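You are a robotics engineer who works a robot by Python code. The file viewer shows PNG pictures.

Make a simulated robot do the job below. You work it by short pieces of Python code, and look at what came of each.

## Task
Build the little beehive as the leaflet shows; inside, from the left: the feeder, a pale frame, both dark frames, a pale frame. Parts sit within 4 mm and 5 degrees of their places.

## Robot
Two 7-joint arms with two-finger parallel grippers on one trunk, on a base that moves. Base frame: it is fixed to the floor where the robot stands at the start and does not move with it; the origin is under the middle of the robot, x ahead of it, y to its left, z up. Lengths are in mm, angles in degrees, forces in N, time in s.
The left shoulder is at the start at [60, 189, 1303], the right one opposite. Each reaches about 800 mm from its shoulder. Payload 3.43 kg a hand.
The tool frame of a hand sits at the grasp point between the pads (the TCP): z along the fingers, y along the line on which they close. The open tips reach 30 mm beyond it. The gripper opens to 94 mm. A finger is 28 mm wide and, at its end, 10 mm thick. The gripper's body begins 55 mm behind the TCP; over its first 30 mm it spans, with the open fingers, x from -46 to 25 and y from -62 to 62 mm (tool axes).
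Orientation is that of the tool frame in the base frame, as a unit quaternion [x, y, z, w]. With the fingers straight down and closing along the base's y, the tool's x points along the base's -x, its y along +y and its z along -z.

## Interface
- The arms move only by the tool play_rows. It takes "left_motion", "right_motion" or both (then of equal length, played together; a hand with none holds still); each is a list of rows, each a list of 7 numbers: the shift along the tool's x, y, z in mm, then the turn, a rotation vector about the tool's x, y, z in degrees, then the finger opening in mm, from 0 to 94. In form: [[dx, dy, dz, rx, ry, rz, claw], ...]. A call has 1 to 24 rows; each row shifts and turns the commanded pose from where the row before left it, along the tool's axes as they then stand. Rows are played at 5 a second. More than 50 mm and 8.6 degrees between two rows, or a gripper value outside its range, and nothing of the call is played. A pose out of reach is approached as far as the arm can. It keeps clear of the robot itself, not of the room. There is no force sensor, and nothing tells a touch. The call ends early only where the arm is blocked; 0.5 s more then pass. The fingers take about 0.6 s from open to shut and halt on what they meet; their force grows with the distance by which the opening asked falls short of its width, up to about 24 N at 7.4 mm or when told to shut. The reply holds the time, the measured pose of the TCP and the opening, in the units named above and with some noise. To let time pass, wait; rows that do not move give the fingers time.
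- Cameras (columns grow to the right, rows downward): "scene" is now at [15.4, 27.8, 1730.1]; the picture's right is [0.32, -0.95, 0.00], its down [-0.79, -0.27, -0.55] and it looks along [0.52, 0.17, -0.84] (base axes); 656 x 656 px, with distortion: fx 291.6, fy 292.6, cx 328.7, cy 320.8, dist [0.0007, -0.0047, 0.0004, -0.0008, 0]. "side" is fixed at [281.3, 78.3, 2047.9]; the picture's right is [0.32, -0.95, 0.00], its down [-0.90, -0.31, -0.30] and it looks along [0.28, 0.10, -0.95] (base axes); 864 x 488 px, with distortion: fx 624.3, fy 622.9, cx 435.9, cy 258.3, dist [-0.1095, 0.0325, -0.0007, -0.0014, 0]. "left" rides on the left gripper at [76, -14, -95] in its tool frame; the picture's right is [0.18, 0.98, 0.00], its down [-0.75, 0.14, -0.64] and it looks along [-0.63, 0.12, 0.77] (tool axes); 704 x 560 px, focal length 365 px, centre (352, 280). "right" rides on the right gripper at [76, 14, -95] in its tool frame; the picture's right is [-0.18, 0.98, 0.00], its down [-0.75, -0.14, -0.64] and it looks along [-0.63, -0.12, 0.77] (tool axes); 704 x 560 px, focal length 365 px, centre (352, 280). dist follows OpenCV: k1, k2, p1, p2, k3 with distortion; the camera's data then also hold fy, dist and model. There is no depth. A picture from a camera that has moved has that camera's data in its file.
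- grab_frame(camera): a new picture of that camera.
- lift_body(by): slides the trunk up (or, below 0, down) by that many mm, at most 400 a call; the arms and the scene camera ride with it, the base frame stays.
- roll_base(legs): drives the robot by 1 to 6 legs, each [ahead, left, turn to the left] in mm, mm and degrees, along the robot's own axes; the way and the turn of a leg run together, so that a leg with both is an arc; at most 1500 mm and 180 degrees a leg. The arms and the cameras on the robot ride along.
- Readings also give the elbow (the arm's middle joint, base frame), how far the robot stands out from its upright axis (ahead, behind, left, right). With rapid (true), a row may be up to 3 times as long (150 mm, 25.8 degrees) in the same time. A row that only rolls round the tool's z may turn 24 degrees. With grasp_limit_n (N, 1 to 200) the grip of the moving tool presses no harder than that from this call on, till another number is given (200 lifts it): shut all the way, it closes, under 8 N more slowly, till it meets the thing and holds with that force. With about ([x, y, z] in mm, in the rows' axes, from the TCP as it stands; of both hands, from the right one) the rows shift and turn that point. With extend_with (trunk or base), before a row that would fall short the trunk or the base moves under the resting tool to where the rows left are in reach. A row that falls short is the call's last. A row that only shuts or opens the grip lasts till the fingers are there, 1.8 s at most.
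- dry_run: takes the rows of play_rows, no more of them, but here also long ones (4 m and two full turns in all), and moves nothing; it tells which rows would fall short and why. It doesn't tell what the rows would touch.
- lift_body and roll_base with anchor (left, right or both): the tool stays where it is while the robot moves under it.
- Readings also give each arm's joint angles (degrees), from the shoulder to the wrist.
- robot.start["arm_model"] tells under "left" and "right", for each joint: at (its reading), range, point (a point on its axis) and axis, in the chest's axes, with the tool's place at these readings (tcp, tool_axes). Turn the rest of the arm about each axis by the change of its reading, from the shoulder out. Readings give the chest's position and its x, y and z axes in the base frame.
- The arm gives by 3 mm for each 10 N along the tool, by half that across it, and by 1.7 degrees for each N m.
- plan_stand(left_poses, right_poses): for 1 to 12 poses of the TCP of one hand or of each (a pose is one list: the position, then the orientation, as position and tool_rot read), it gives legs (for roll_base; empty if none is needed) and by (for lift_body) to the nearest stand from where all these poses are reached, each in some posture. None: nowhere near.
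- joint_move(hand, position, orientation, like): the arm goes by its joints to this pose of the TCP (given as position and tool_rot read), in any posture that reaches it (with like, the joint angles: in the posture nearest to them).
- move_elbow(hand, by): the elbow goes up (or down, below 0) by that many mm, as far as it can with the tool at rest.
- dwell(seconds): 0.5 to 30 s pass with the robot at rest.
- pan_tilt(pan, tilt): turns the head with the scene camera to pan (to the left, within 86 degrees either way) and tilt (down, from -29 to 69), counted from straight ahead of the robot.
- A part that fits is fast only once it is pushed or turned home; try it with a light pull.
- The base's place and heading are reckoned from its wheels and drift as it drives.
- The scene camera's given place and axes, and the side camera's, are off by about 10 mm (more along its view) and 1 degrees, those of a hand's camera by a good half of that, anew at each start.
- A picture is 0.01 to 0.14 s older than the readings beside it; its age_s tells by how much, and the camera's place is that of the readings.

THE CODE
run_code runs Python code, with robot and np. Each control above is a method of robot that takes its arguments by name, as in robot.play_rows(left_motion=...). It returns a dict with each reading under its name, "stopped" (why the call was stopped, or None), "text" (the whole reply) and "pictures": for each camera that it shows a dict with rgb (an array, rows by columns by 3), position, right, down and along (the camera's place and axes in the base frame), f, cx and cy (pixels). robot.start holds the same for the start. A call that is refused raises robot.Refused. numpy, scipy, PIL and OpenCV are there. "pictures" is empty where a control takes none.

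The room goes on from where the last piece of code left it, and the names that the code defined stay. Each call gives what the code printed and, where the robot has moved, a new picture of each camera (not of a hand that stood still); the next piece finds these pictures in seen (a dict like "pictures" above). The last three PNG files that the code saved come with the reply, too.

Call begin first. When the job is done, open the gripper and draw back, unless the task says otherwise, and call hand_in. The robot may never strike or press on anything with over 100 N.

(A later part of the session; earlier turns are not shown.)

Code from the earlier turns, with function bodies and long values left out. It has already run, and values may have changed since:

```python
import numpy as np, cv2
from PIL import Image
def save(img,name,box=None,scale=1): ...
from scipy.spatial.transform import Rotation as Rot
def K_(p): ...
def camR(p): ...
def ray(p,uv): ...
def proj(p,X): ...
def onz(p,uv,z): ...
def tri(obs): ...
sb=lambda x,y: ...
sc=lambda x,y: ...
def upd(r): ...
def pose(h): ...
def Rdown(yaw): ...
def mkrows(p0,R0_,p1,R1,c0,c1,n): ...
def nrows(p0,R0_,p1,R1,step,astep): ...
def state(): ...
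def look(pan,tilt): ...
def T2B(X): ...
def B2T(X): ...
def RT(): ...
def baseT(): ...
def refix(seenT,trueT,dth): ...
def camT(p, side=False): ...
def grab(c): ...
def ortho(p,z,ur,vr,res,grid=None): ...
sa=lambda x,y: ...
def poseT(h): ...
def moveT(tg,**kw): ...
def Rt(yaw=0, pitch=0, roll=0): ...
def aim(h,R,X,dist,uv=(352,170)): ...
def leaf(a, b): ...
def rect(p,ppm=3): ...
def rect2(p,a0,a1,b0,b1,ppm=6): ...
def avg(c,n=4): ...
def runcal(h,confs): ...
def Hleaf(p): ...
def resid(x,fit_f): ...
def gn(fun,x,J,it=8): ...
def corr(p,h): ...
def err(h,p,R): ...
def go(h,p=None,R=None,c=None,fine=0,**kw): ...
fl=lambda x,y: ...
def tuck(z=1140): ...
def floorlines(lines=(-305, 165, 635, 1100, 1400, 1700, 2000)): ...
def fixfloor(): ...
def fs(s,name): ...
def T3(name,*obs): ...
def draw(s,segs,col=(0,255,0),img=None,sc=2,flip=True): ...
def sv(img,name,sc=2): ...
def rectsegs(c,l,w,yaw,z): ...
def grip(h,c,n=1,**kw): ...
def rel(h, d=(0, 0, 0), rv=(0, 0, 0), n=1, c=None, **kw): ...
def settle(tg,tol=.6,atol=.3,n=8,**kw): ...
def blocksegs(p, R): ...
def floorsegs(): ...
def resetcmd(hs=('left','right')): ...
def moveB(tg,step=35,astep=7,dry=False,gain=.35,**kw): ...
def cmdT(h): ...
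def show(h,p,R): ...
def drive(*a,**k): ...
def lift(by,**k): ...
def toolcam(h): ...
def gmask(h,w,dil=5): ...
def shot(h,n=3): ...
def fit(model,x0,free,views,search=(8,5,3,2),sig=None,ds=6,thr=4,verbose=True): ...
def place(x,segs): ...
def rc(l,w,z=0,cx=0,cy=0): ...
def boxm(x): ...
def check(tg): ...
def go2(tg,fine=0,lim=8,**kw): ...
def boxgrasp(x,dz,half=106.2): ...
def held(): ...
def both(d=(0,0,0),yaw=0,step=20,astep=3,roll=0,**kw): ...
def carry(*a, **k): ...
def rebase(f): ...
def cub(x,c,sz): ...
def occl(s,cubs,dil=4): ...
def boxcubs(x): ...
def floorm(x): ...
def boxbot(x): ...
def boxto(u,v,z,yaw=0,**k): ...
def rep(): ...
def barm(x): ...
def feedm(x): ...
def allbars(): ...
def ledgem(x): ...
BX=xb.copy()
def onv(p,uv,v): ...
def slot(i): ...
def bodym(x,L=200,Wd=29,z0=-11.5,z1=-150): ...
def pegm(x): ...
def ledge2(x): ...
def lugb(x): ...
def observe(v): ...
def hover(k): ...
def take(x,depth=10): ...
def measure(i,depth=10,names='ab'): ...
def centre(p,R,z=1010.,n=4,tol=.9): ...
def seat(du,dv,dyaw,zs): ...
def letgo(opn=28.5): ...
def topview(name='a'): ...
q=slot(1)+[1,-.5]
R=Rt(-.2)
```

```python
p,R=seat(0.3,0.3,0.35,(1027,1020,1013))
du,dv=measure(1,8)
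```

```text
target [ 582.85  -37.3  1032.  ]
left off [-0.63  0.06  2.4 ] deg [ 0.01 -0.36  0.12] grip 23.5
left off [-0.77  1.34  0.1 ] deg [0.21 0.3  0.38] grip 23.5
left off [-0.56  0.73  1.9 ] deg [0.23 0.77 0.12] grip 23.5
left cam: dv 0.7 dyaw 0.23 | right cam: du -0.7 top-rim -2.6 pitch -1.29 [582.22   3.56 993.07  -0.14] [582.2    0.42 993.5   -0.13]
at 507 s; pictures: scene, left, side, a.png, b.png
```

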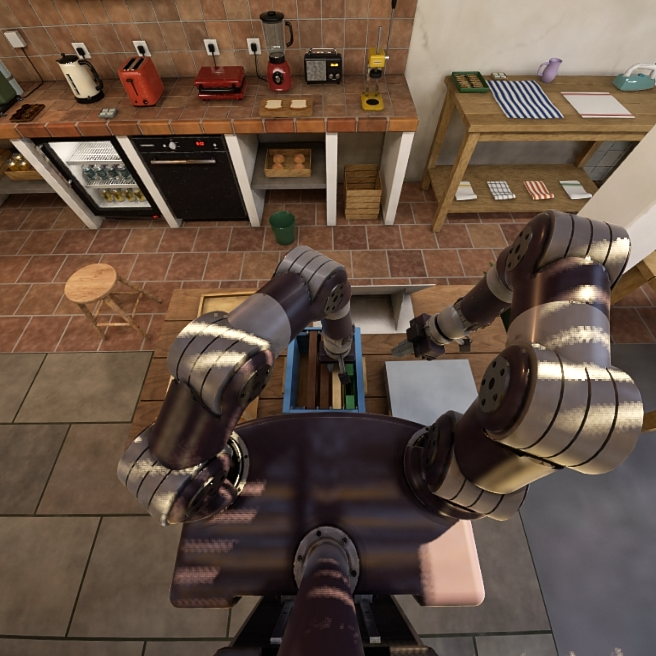

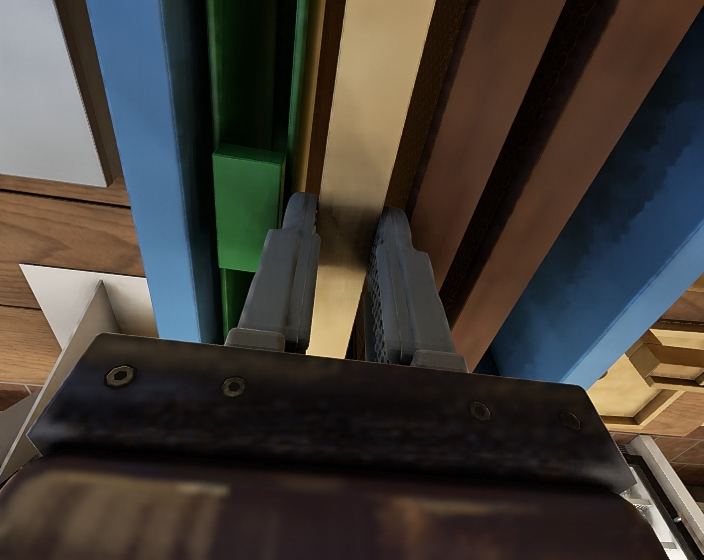

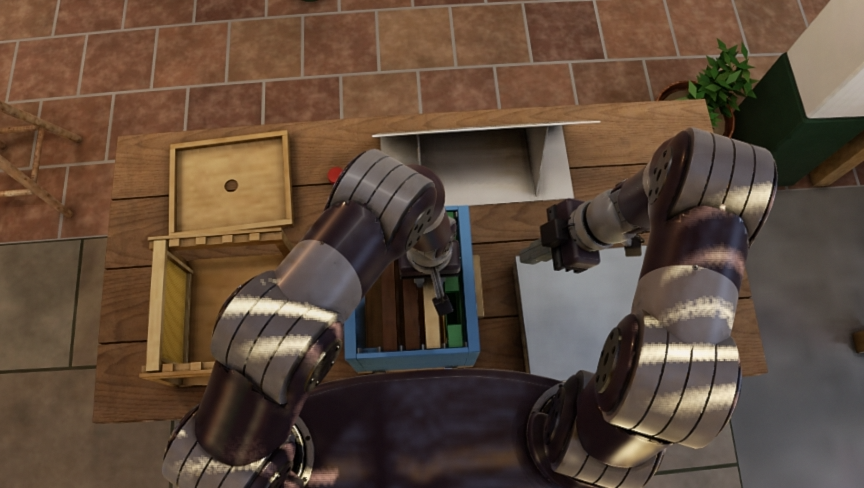

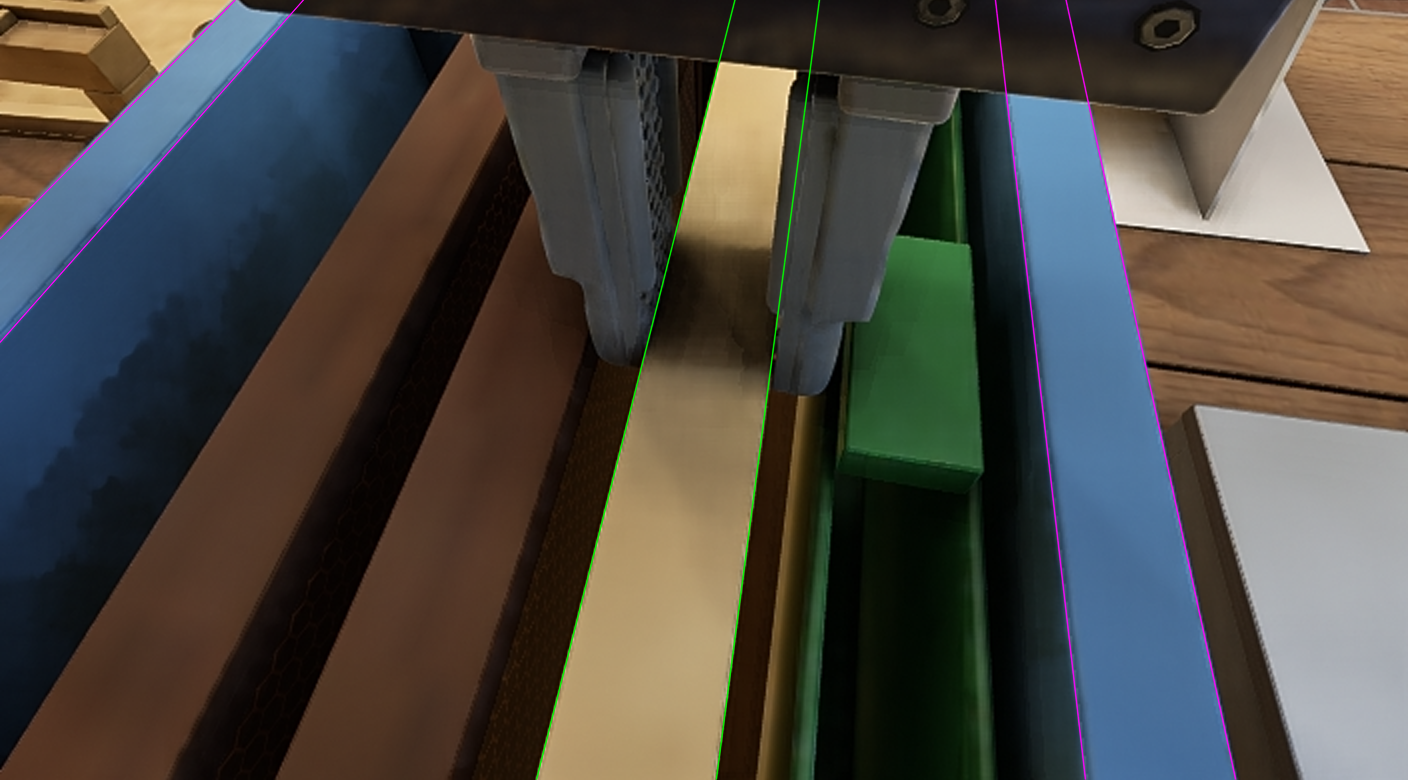

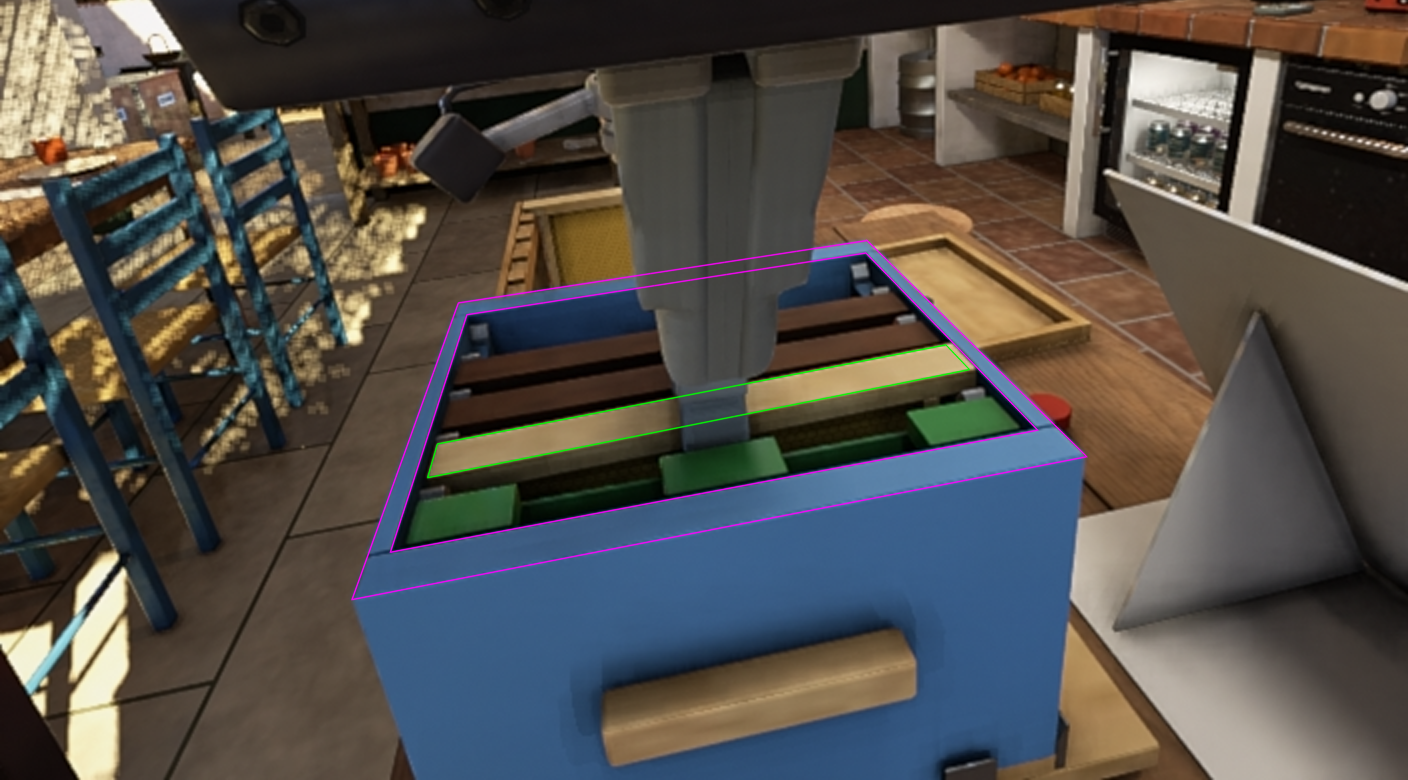

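```python
O=shot('right')
bo=fit(boxm,BX+np.r_[0,2.5,0,np.zeros(7)],[0,1,2,3],[O],ds=2,search=(4,2,2),verbose=True)
for i in (1,2,3):
    x=np.r_[bo[0],bo[1]+(i-2)*37.3,bo[2]-3.2,bo[3],0,0,249,23.6]
    Og=occl(O,[cub(np.r_[poseT('left')[0],0,0,0],(0,0,10),(34,60,80))])
    x=fit(barm,x,[0,2,4],[Og],ds=1.5,search=(3,2,2),verbose=False);print(i,x[:5]-bo[:5])
im=np.array(O['rgb'])[::-1,::-1] if isinstance(O,dict) else np.array(O.rgb)[::-1,::-1]
print(im.shape)
fs(O,'c.png');I=Image.open('c.png')
a=I.crop((400,330,580,530)).resize((720,800),Image.BICUBIC);b=I.crop((850,250,1030,450)).resize((720,800),Image.BICUBIC)
J=Image.new('RGB',(1440,800));J.paste(a,(0,0));J.paste(b,(720,0));J=J.point(lambda x:int(255*(x/255)**.7));J.save('a.png')
import os;os.remove('c.png')
```

```text
fit [582.24   3.76 993.03  -0.15   0.     0.   272.59 232.05 256.26 193.28] n 765 inl 724 med 0.25
1 [ -1.   -37.3   -2.53   0.    -1.46]
2 [-1.19  0.   -6.15  0.   -0.23]
3 [-0.91 37.3  -5.79  0.   -0.02]
(560, 704, 3)
at 507 s; pictures: a.png
```

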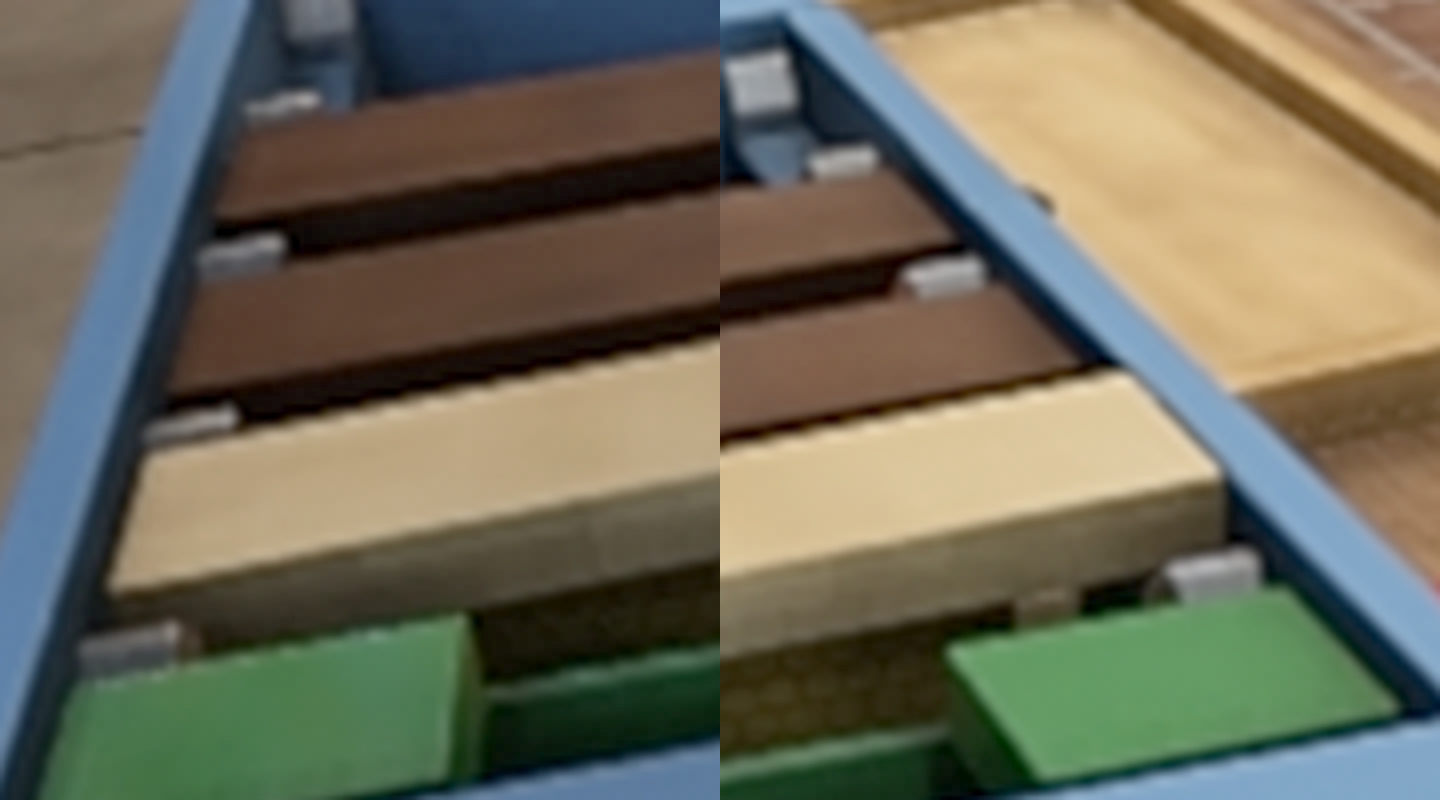

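```python
def heights(ii=(1,2,3)):
    O=shot('right')
    bo=fit(boxm,BX+np.r_[0,2.5,0,np.zeros(7)],[0,1,2,3],[O],ds=2,search=(4,2,2),verbose=False)
    for i in ii:
        x=np.r_[bo[0],bo[1]+(i-2)*37.3,bo[2]-4.2,bo[3],0,0,249,23.6]
        Og=occl(O,[cub(np.r_[poseT('left')[0],0,0,0],(0,0,10),(34,60,80))])
        x=fit(barm,x,[0,2,4],[Og],ds=1.5,search=(4,2,2),verbose=False);print(i,x[:5]-bo[:5])
    fs(O,'b.png');return O
p,R=cmdT('left')
go('left',p+[0,0,8],R,step=4,gain=0);show('left',p+[0,0,8],R)
p,R=seat(0,1.0,0.3,(1022,))
du,dv=measure(1,8)
```

```text
left off [0.09 2.33 0.3 ] deg [0.27 0.52 0.12] grip 23.5
target [ 582.85  -38.3  1021.  ]
left off [-0.68  0.98  0.2 ] deg [-0.25 -0.04 -0.05] grip 23.5
left cam: dv 0.2 dyaw -0.13 | right cam: du -1.7 top-rim 3.9 pitch -1.95 [582.33   3.66 993.03  -0.12] [582.2    1.67 993.5   -0.28]
at 508 s; pictures: scene, left, side, a.png, b.png
```

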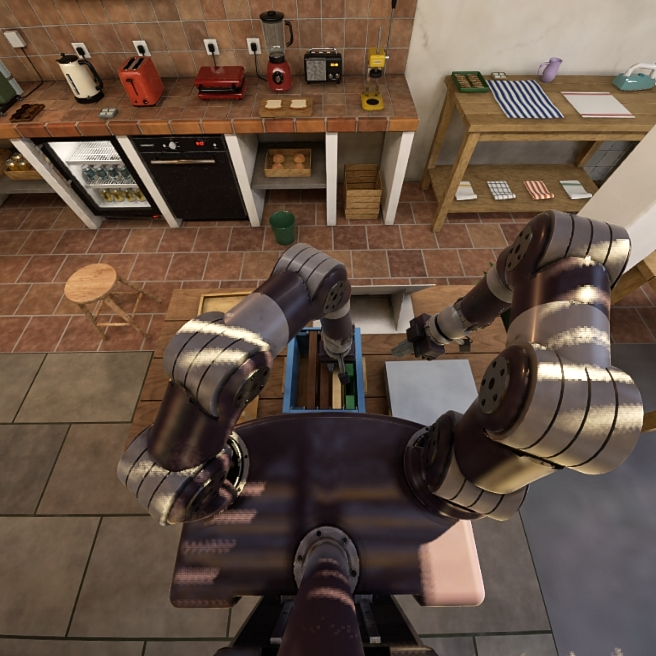

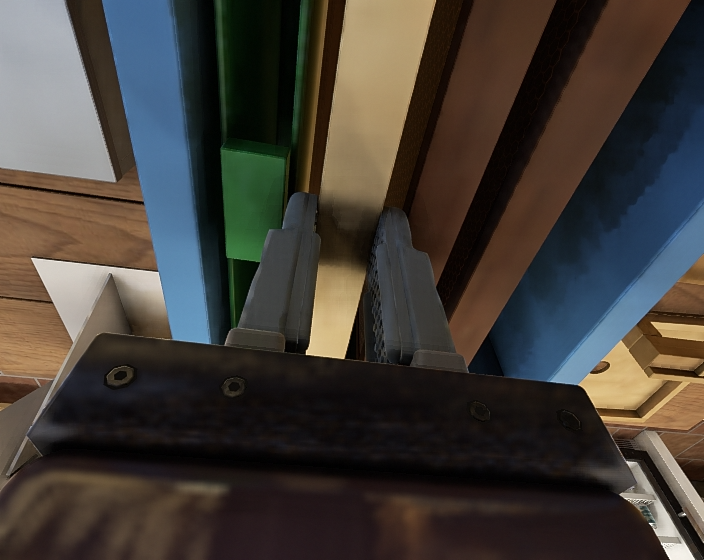

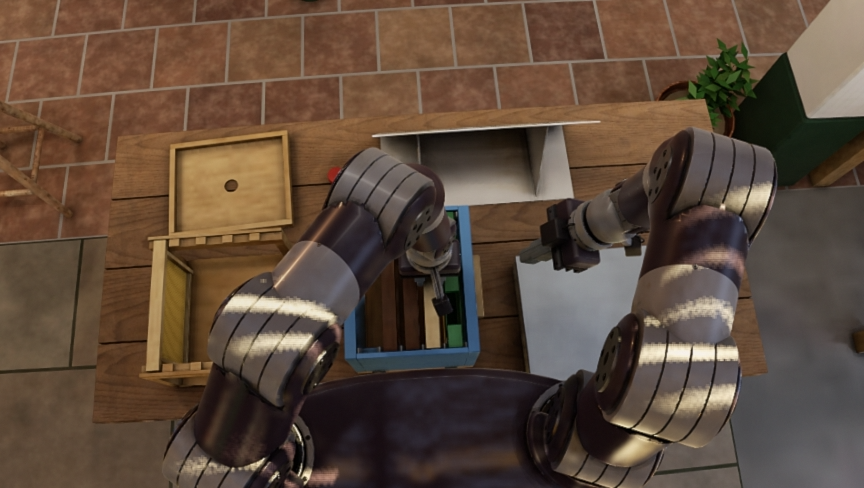

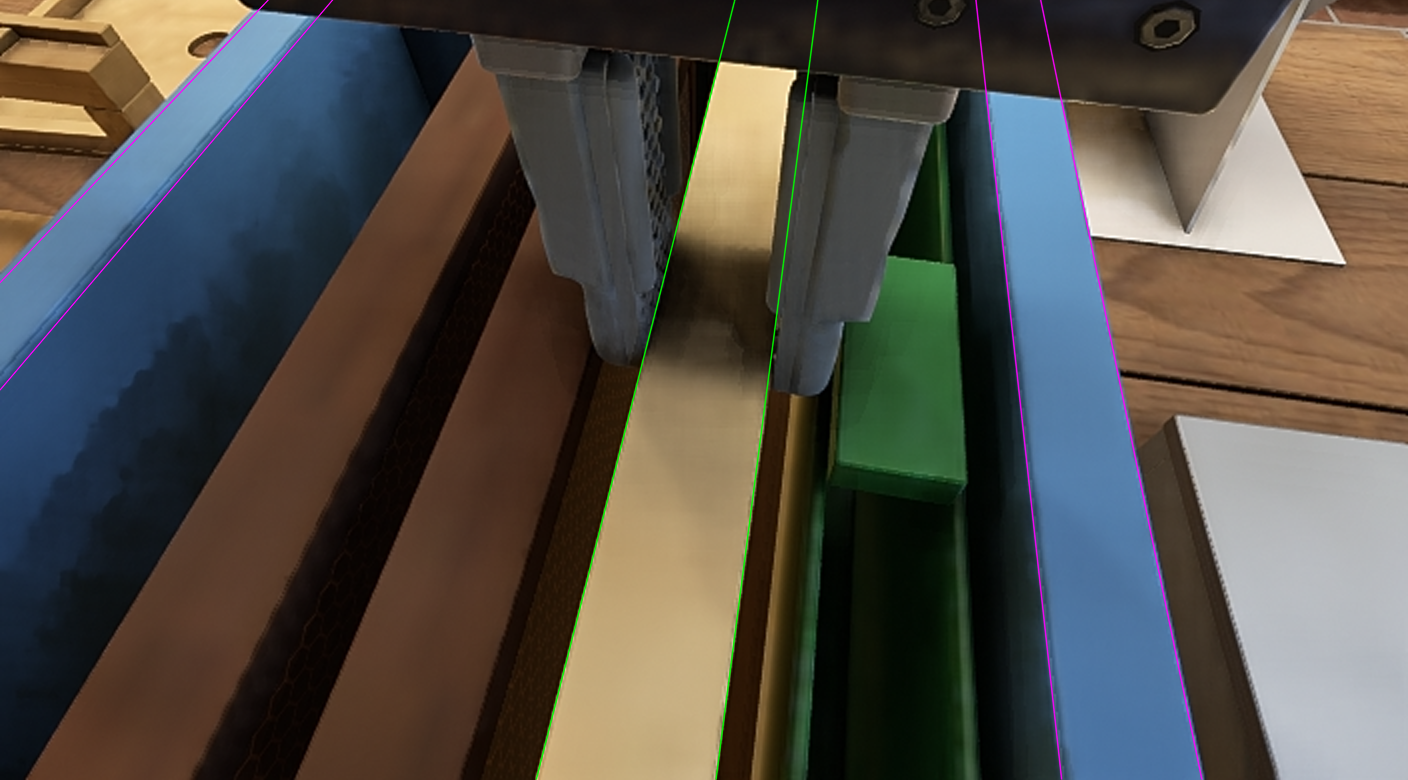

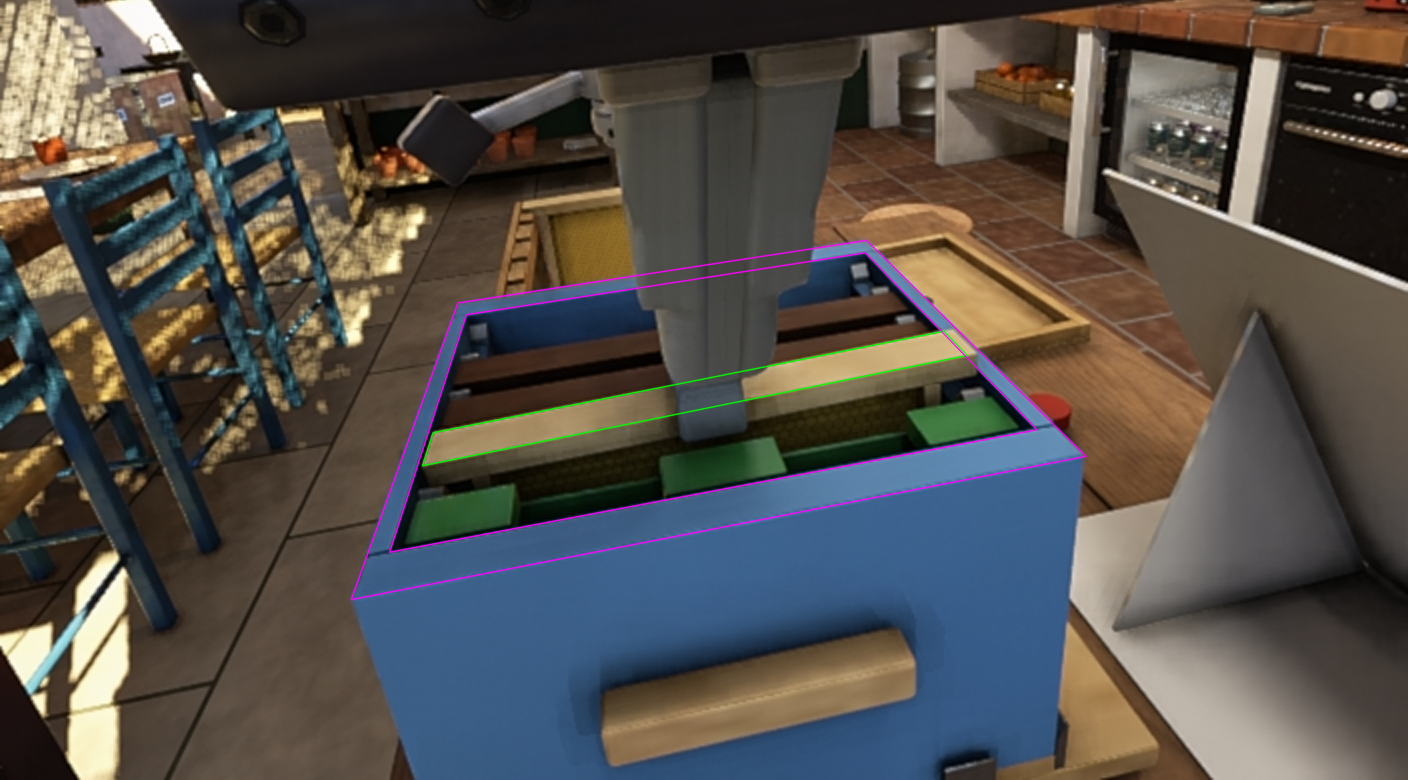

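```python
p,R=cmdT('left')
R=Rot.from_euler('y',1.9,degrees=True)*R;p=p+[1.7,-0.4,0]
go('left',p,R,step=4,gain=0)
du,dv=measure(1,8)
for z in (1016,1012):
    p[2]=z;go('left',p,R,step=3,gain=0);show('left',p,R)
du,dv=measure(1,8);heights()
```

```text
left cam: dv 0.1 dyaw -0.30 | right cam: du -0.9 top-rim 6.2 pitch -0.28 [582.4    3.39 993.08  -0.11] [582.2    0.27 993.5   -0.26]
left off [-2.17  0.77  1.2 ] deg [-0.01 -0.34  0.09] grip 23.5
left off [-0.88  2.44  3.4 ] deg [-0.02 -0.34 -0.05] grip 23.5
left cam: dv -0.6 dyaw -0.17 | right cam: du -1.3 top-rim -2.9 pitch -1.41 [582.35   3.7  993.08  -0.14] [582.2    1.25 993.5   -0.13]
1 [ -1.19 -37.3   -3.03   0.    -1.29]
2 [-1.19  0.   -6.18  0.   -0.22]
3 [-0.78 37.3  -5.79  0.   -0.01]
at 510 s; pictures: scene, left, side, a.png, b.png
```

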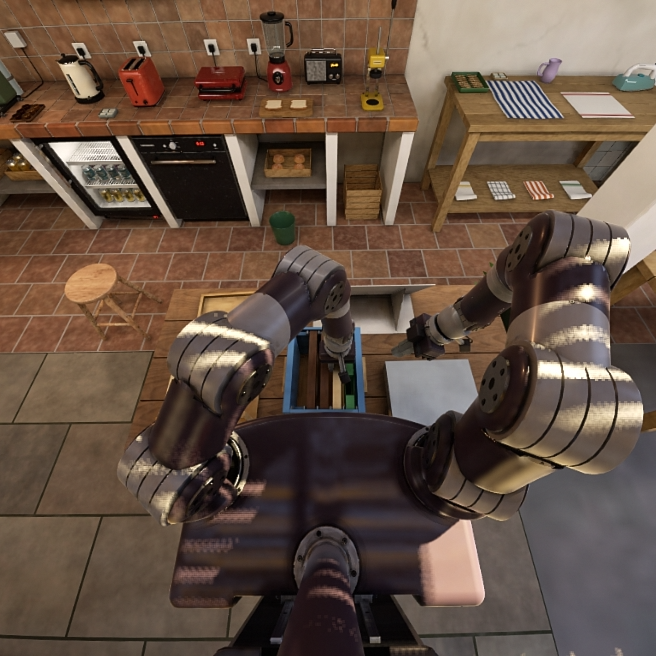

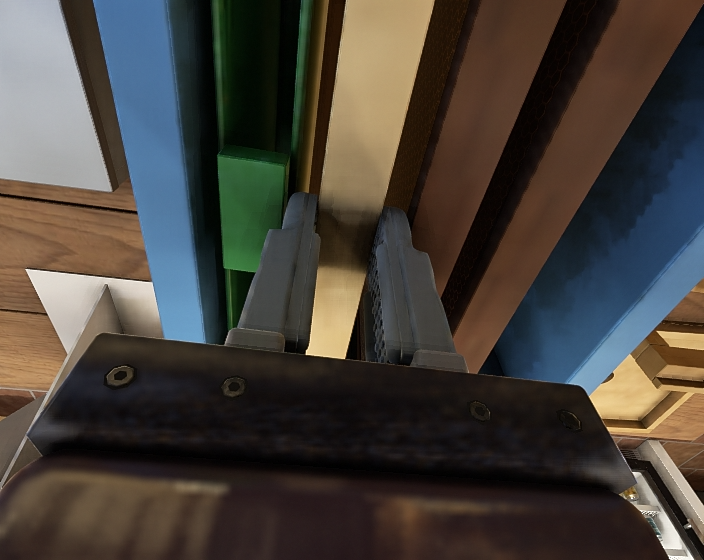

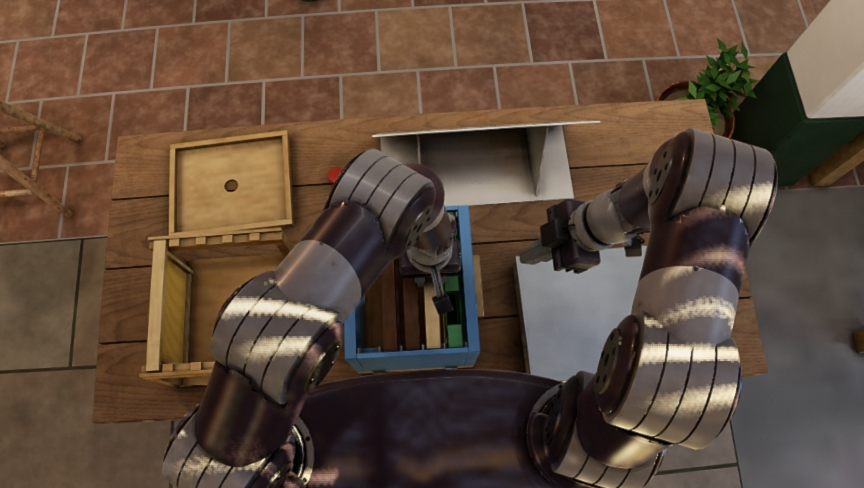

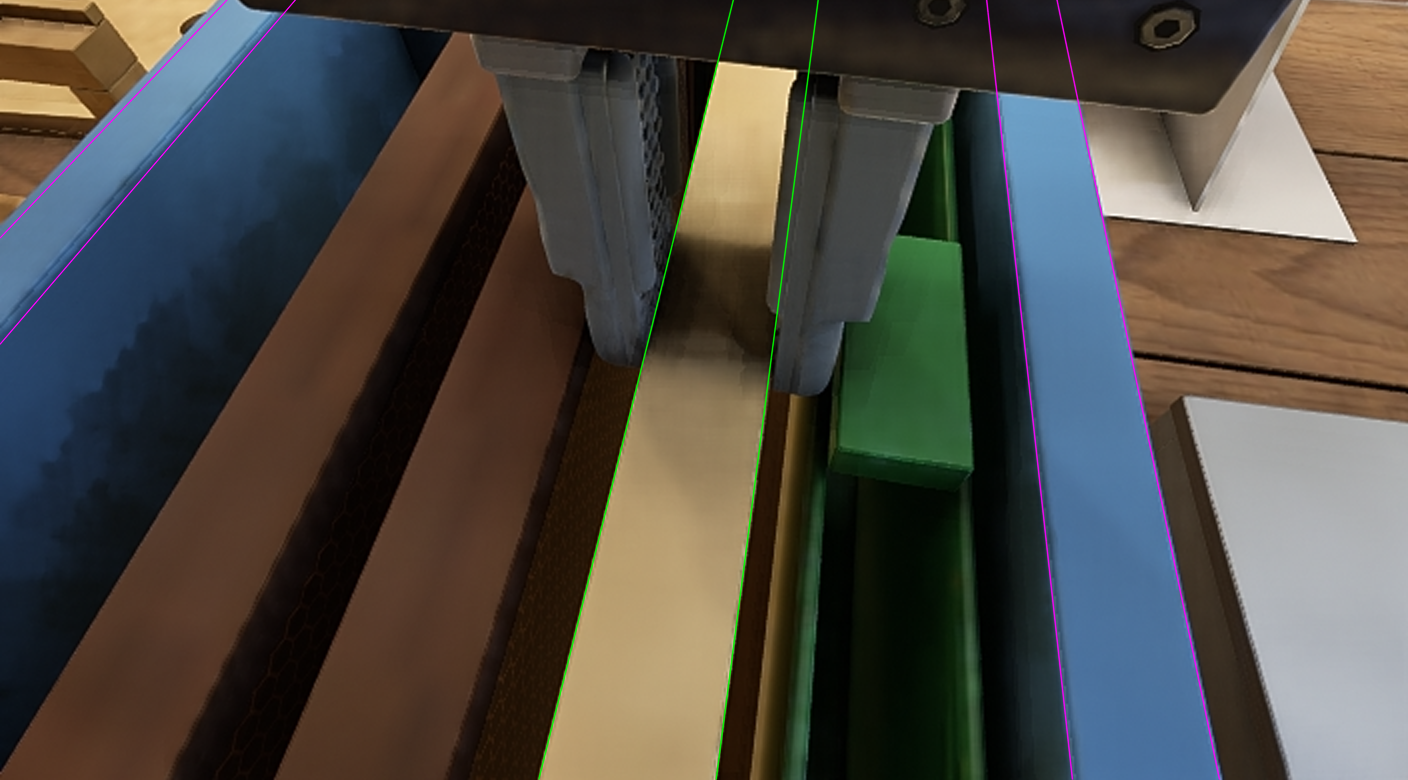

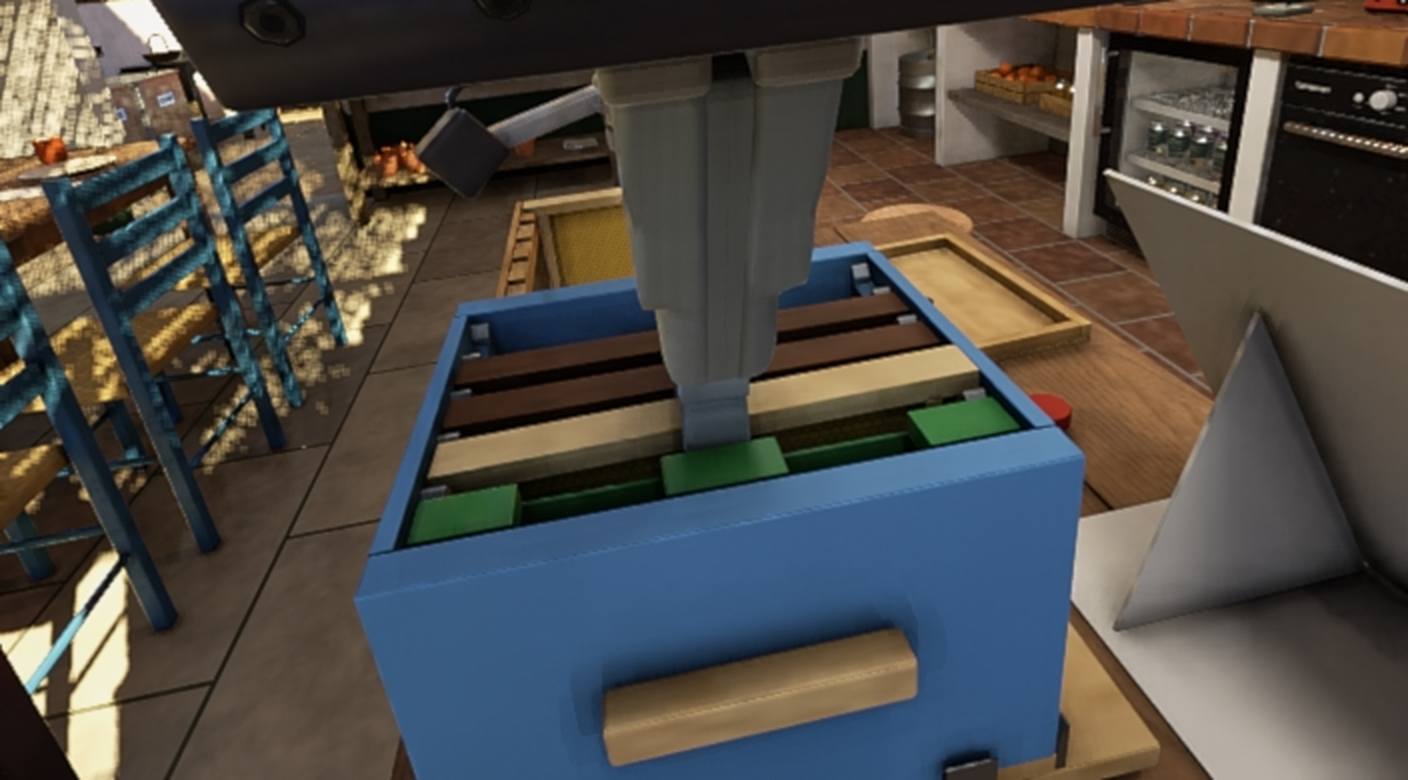

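```python
p,R=cmdT('left');go('left',p+[0,0,2],R,step=3,gain=0)
grip('left',28.5,2)
heights()
q_,R=cmdT('left');go('left',q_+[0,0,16],R,step=4,gain=0);go('left',q_+[0,0,70],R,step=15,gain=.2)
heights()
s,xb_=topview('a')
```

```text
grip [28.6]
1 [ -1.04 -37.3   -5.58   0.    -0.17]
2 [-0.54  0.   -5.24  0.   -0.14]
3 [ 8.   37.3  -5.83  0.    0.01]
1 [ -0.82 -37.3   -5.47   0.    -0.11]
2 [-0.38  0.   -5.13  0.   -0.1 ]
3 [ 7.76 37.3  -5.7   0.    0.02]
fit [584.07   0.02 992.73  -0.17   0.     0.   272.59 232.05 256.26 193.28] n 358 inl 356 med 0.24
at 515 s; pictures: scene, left, side, b.png, a.png
```

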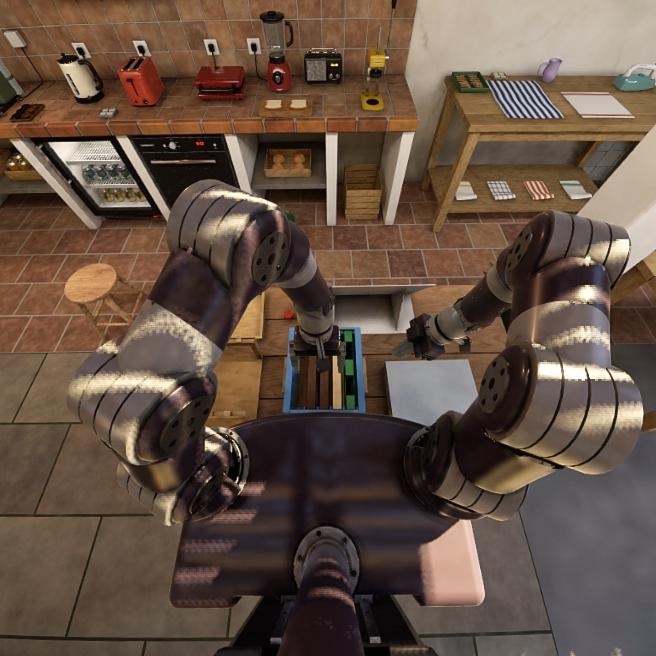

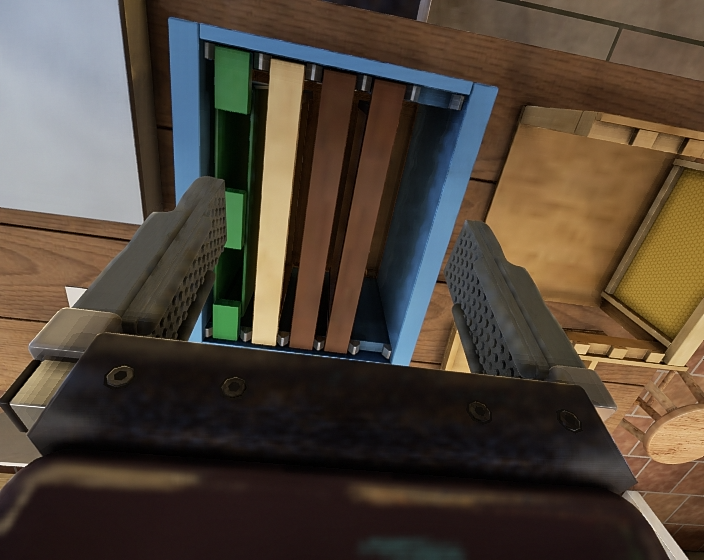

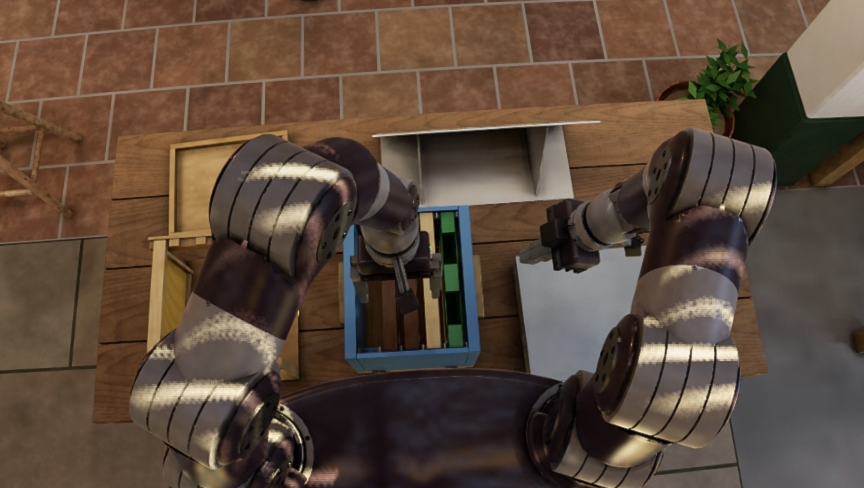

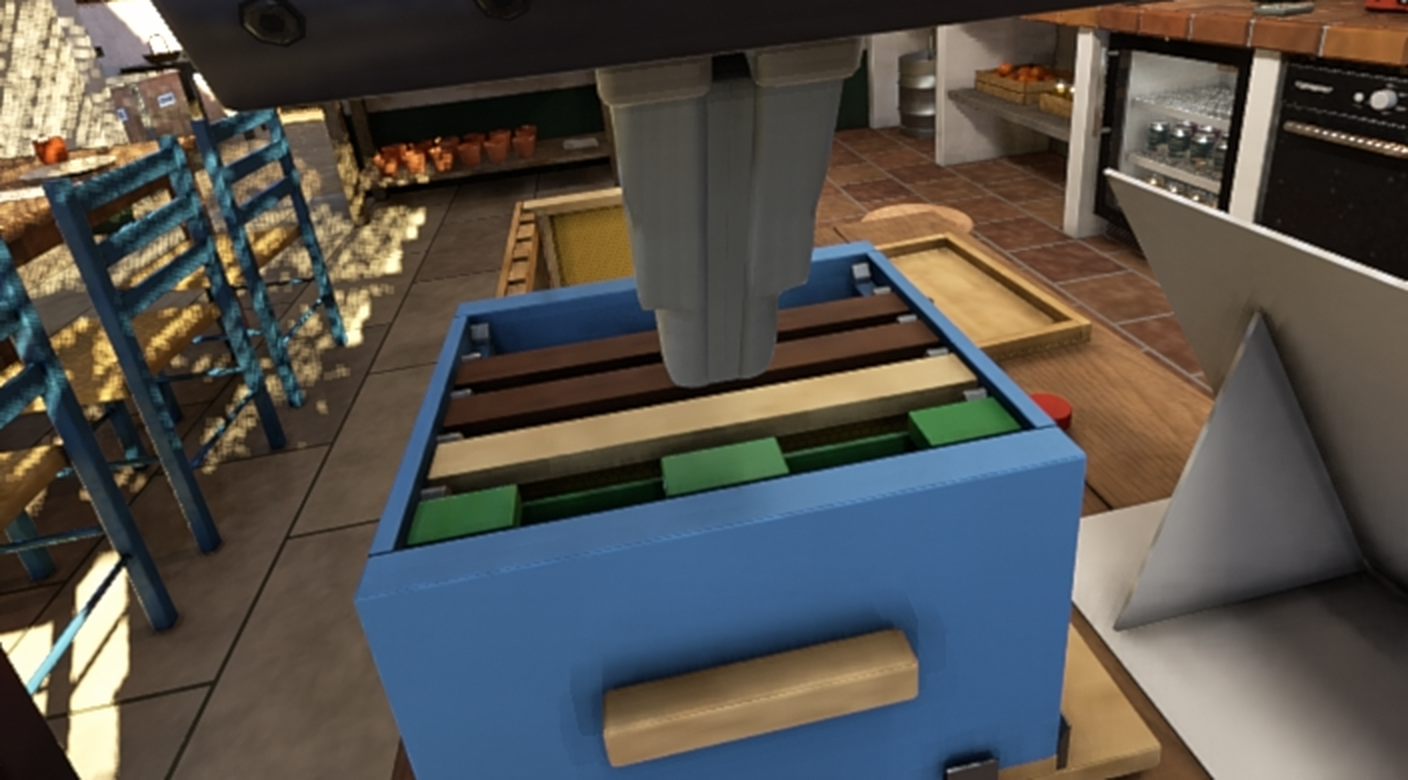

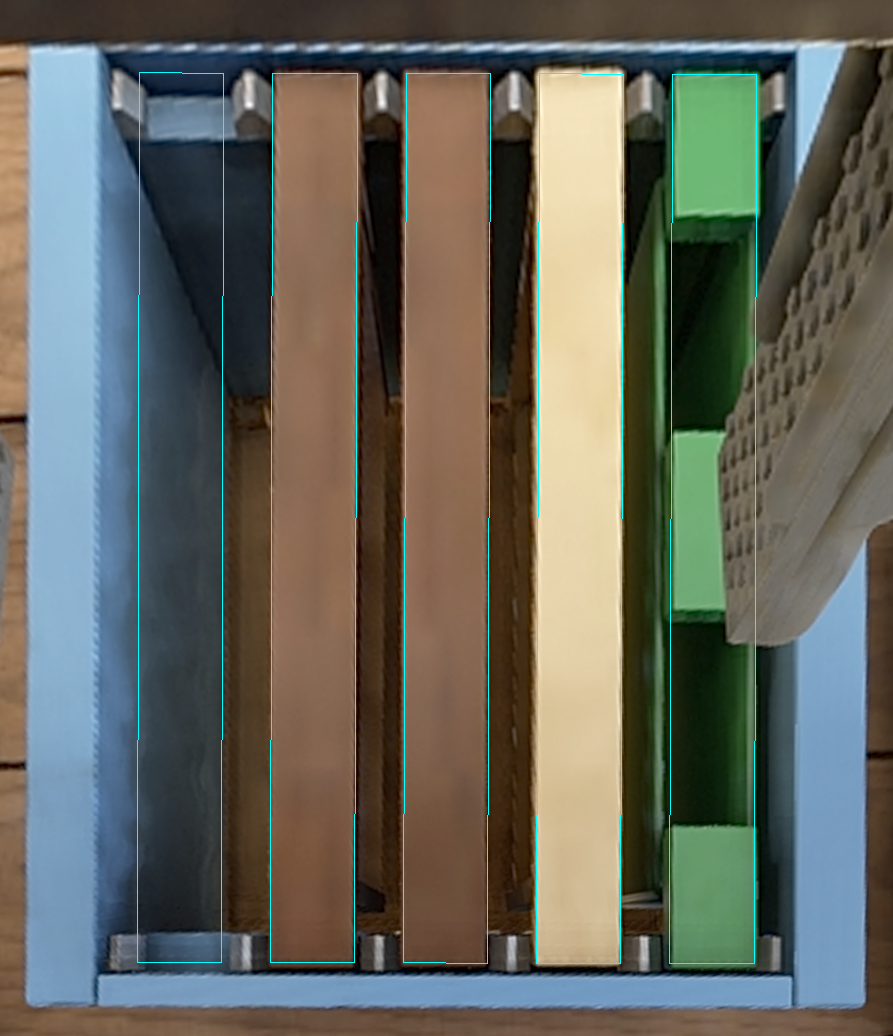

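```python
xd=hover('p1');print(xd)
```

```text
fit [576.56 472.87 943.2    0.7    0.     0.   249.    23.6 ] n 184 inl 183 med 0.26
[576.56 472.87 943.2    0.7    0.     0.   249.    23.6 ]
at 521 s; pictures: scene, left, side, a.png
```

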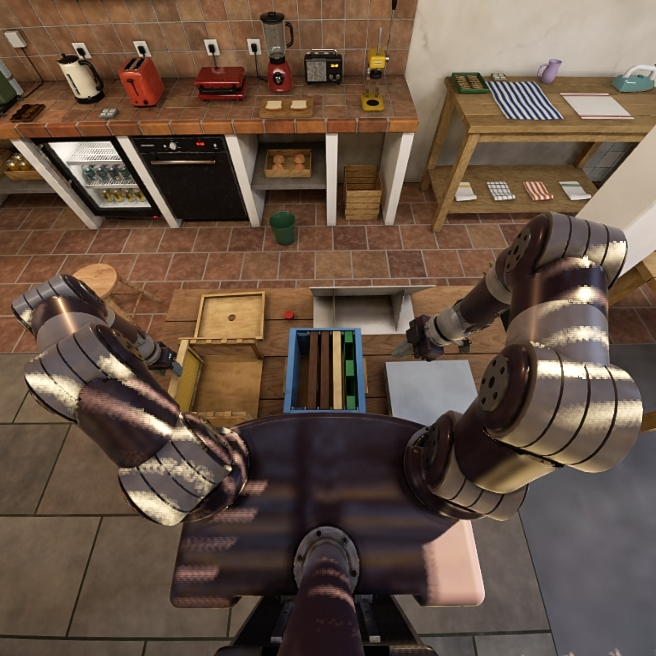

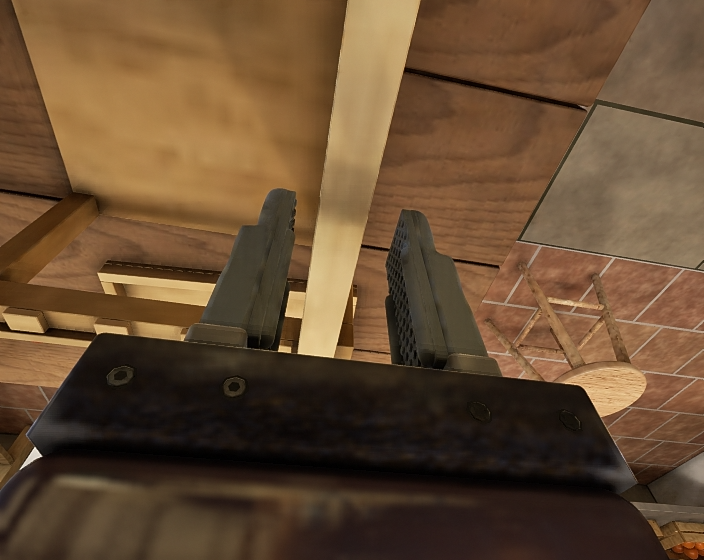

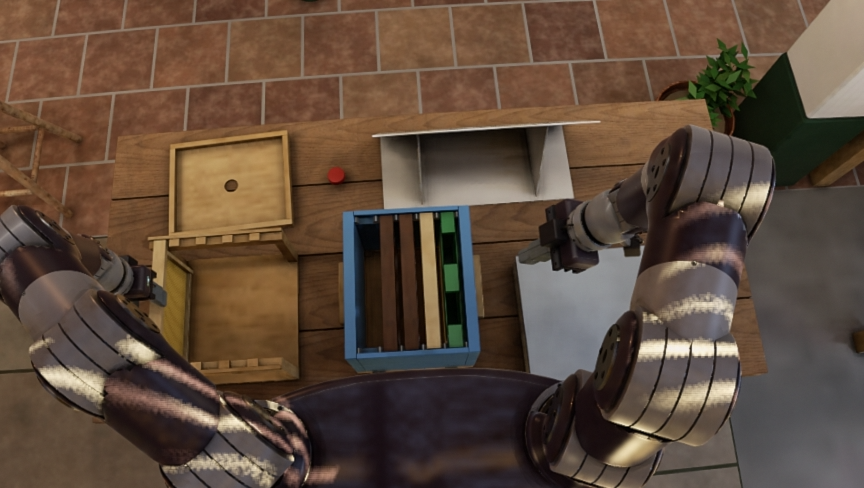

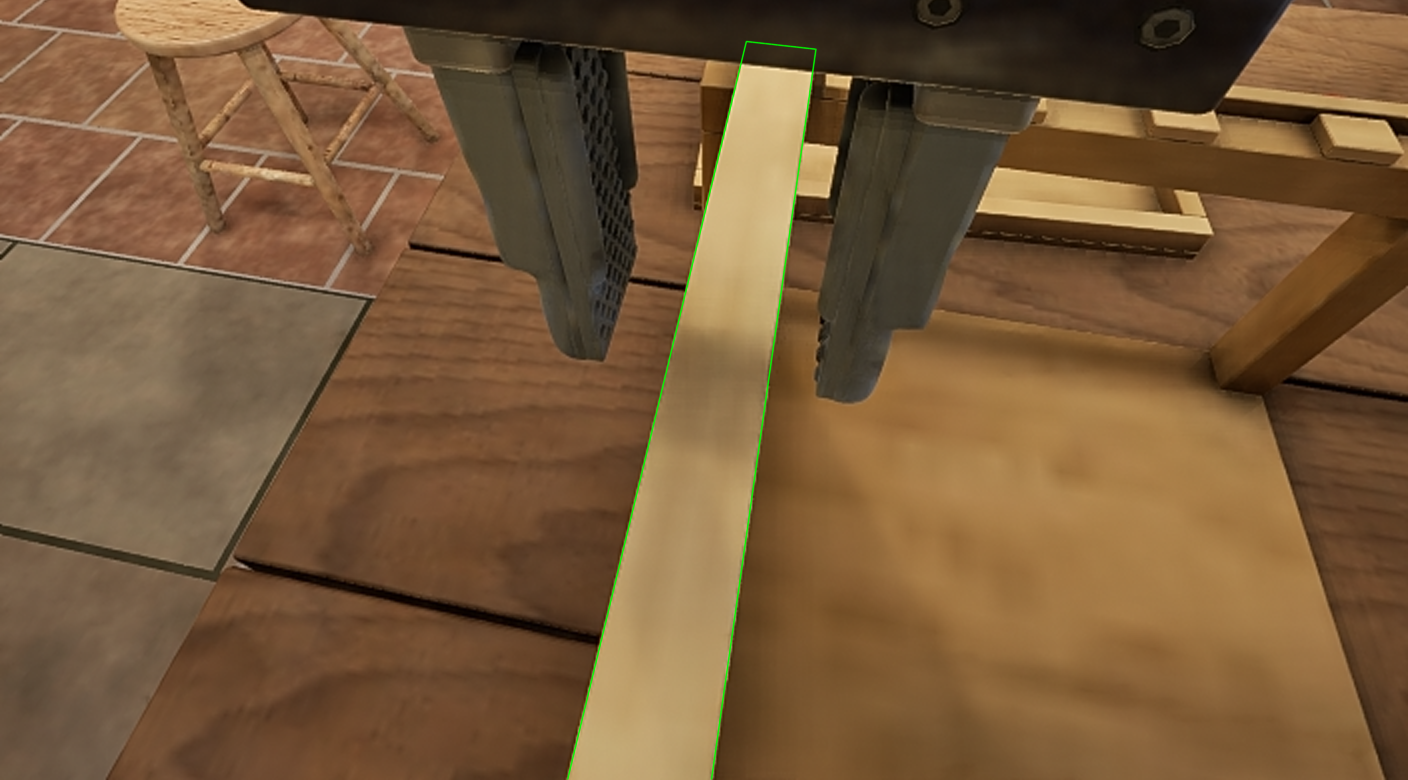

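```python
s0,s1=take(xd,depth=7)
observe(20)
q=slot(4)+[1,-1.0]
go('left',[q[0],q[1],1200],Rt(-.2),step=20)
go('left',[q[0],q[1],1180],Rt(-.2),step=10,fine=1)
fs(shot('right'),'a.png');fs(shot('left'),'b.png');state()
```

```text
left off [ 0.61 -1.52  0.4 ] deg [-0.09 -0.33  0.21] grip 40.3
grip [23.8]
gripped at [578.02 471.68 966.7 ]
left off [ 0.24 -1.17 -0.2 ] deg [-0.09 -0.33  0.07] grip 23.8
23.8
left B [ 643.2  203.7 1181. ] T [ 583.32   74.6  1181.  ] grip 23.8 j [-19.6, 17.0, 34.8, 109.8, 0.4, 18.4, 18.8]
right B [ 750.1   12.  1142.4] T [ 571.55 -144.57 1142.4 ] grip 0.1 j [9.9, 10.7, 62.2, 95.0, 62.3, 33.9, -158.5]
base [388.9, -55.8, 32.9] T [229.82  -9.34] out [404.0, 260.0, 272.0, 296.0] trunk [-978.0, 12.0] t 535.6
at 536 s; pictures: scene, right, left, side, a.png, b.png
```

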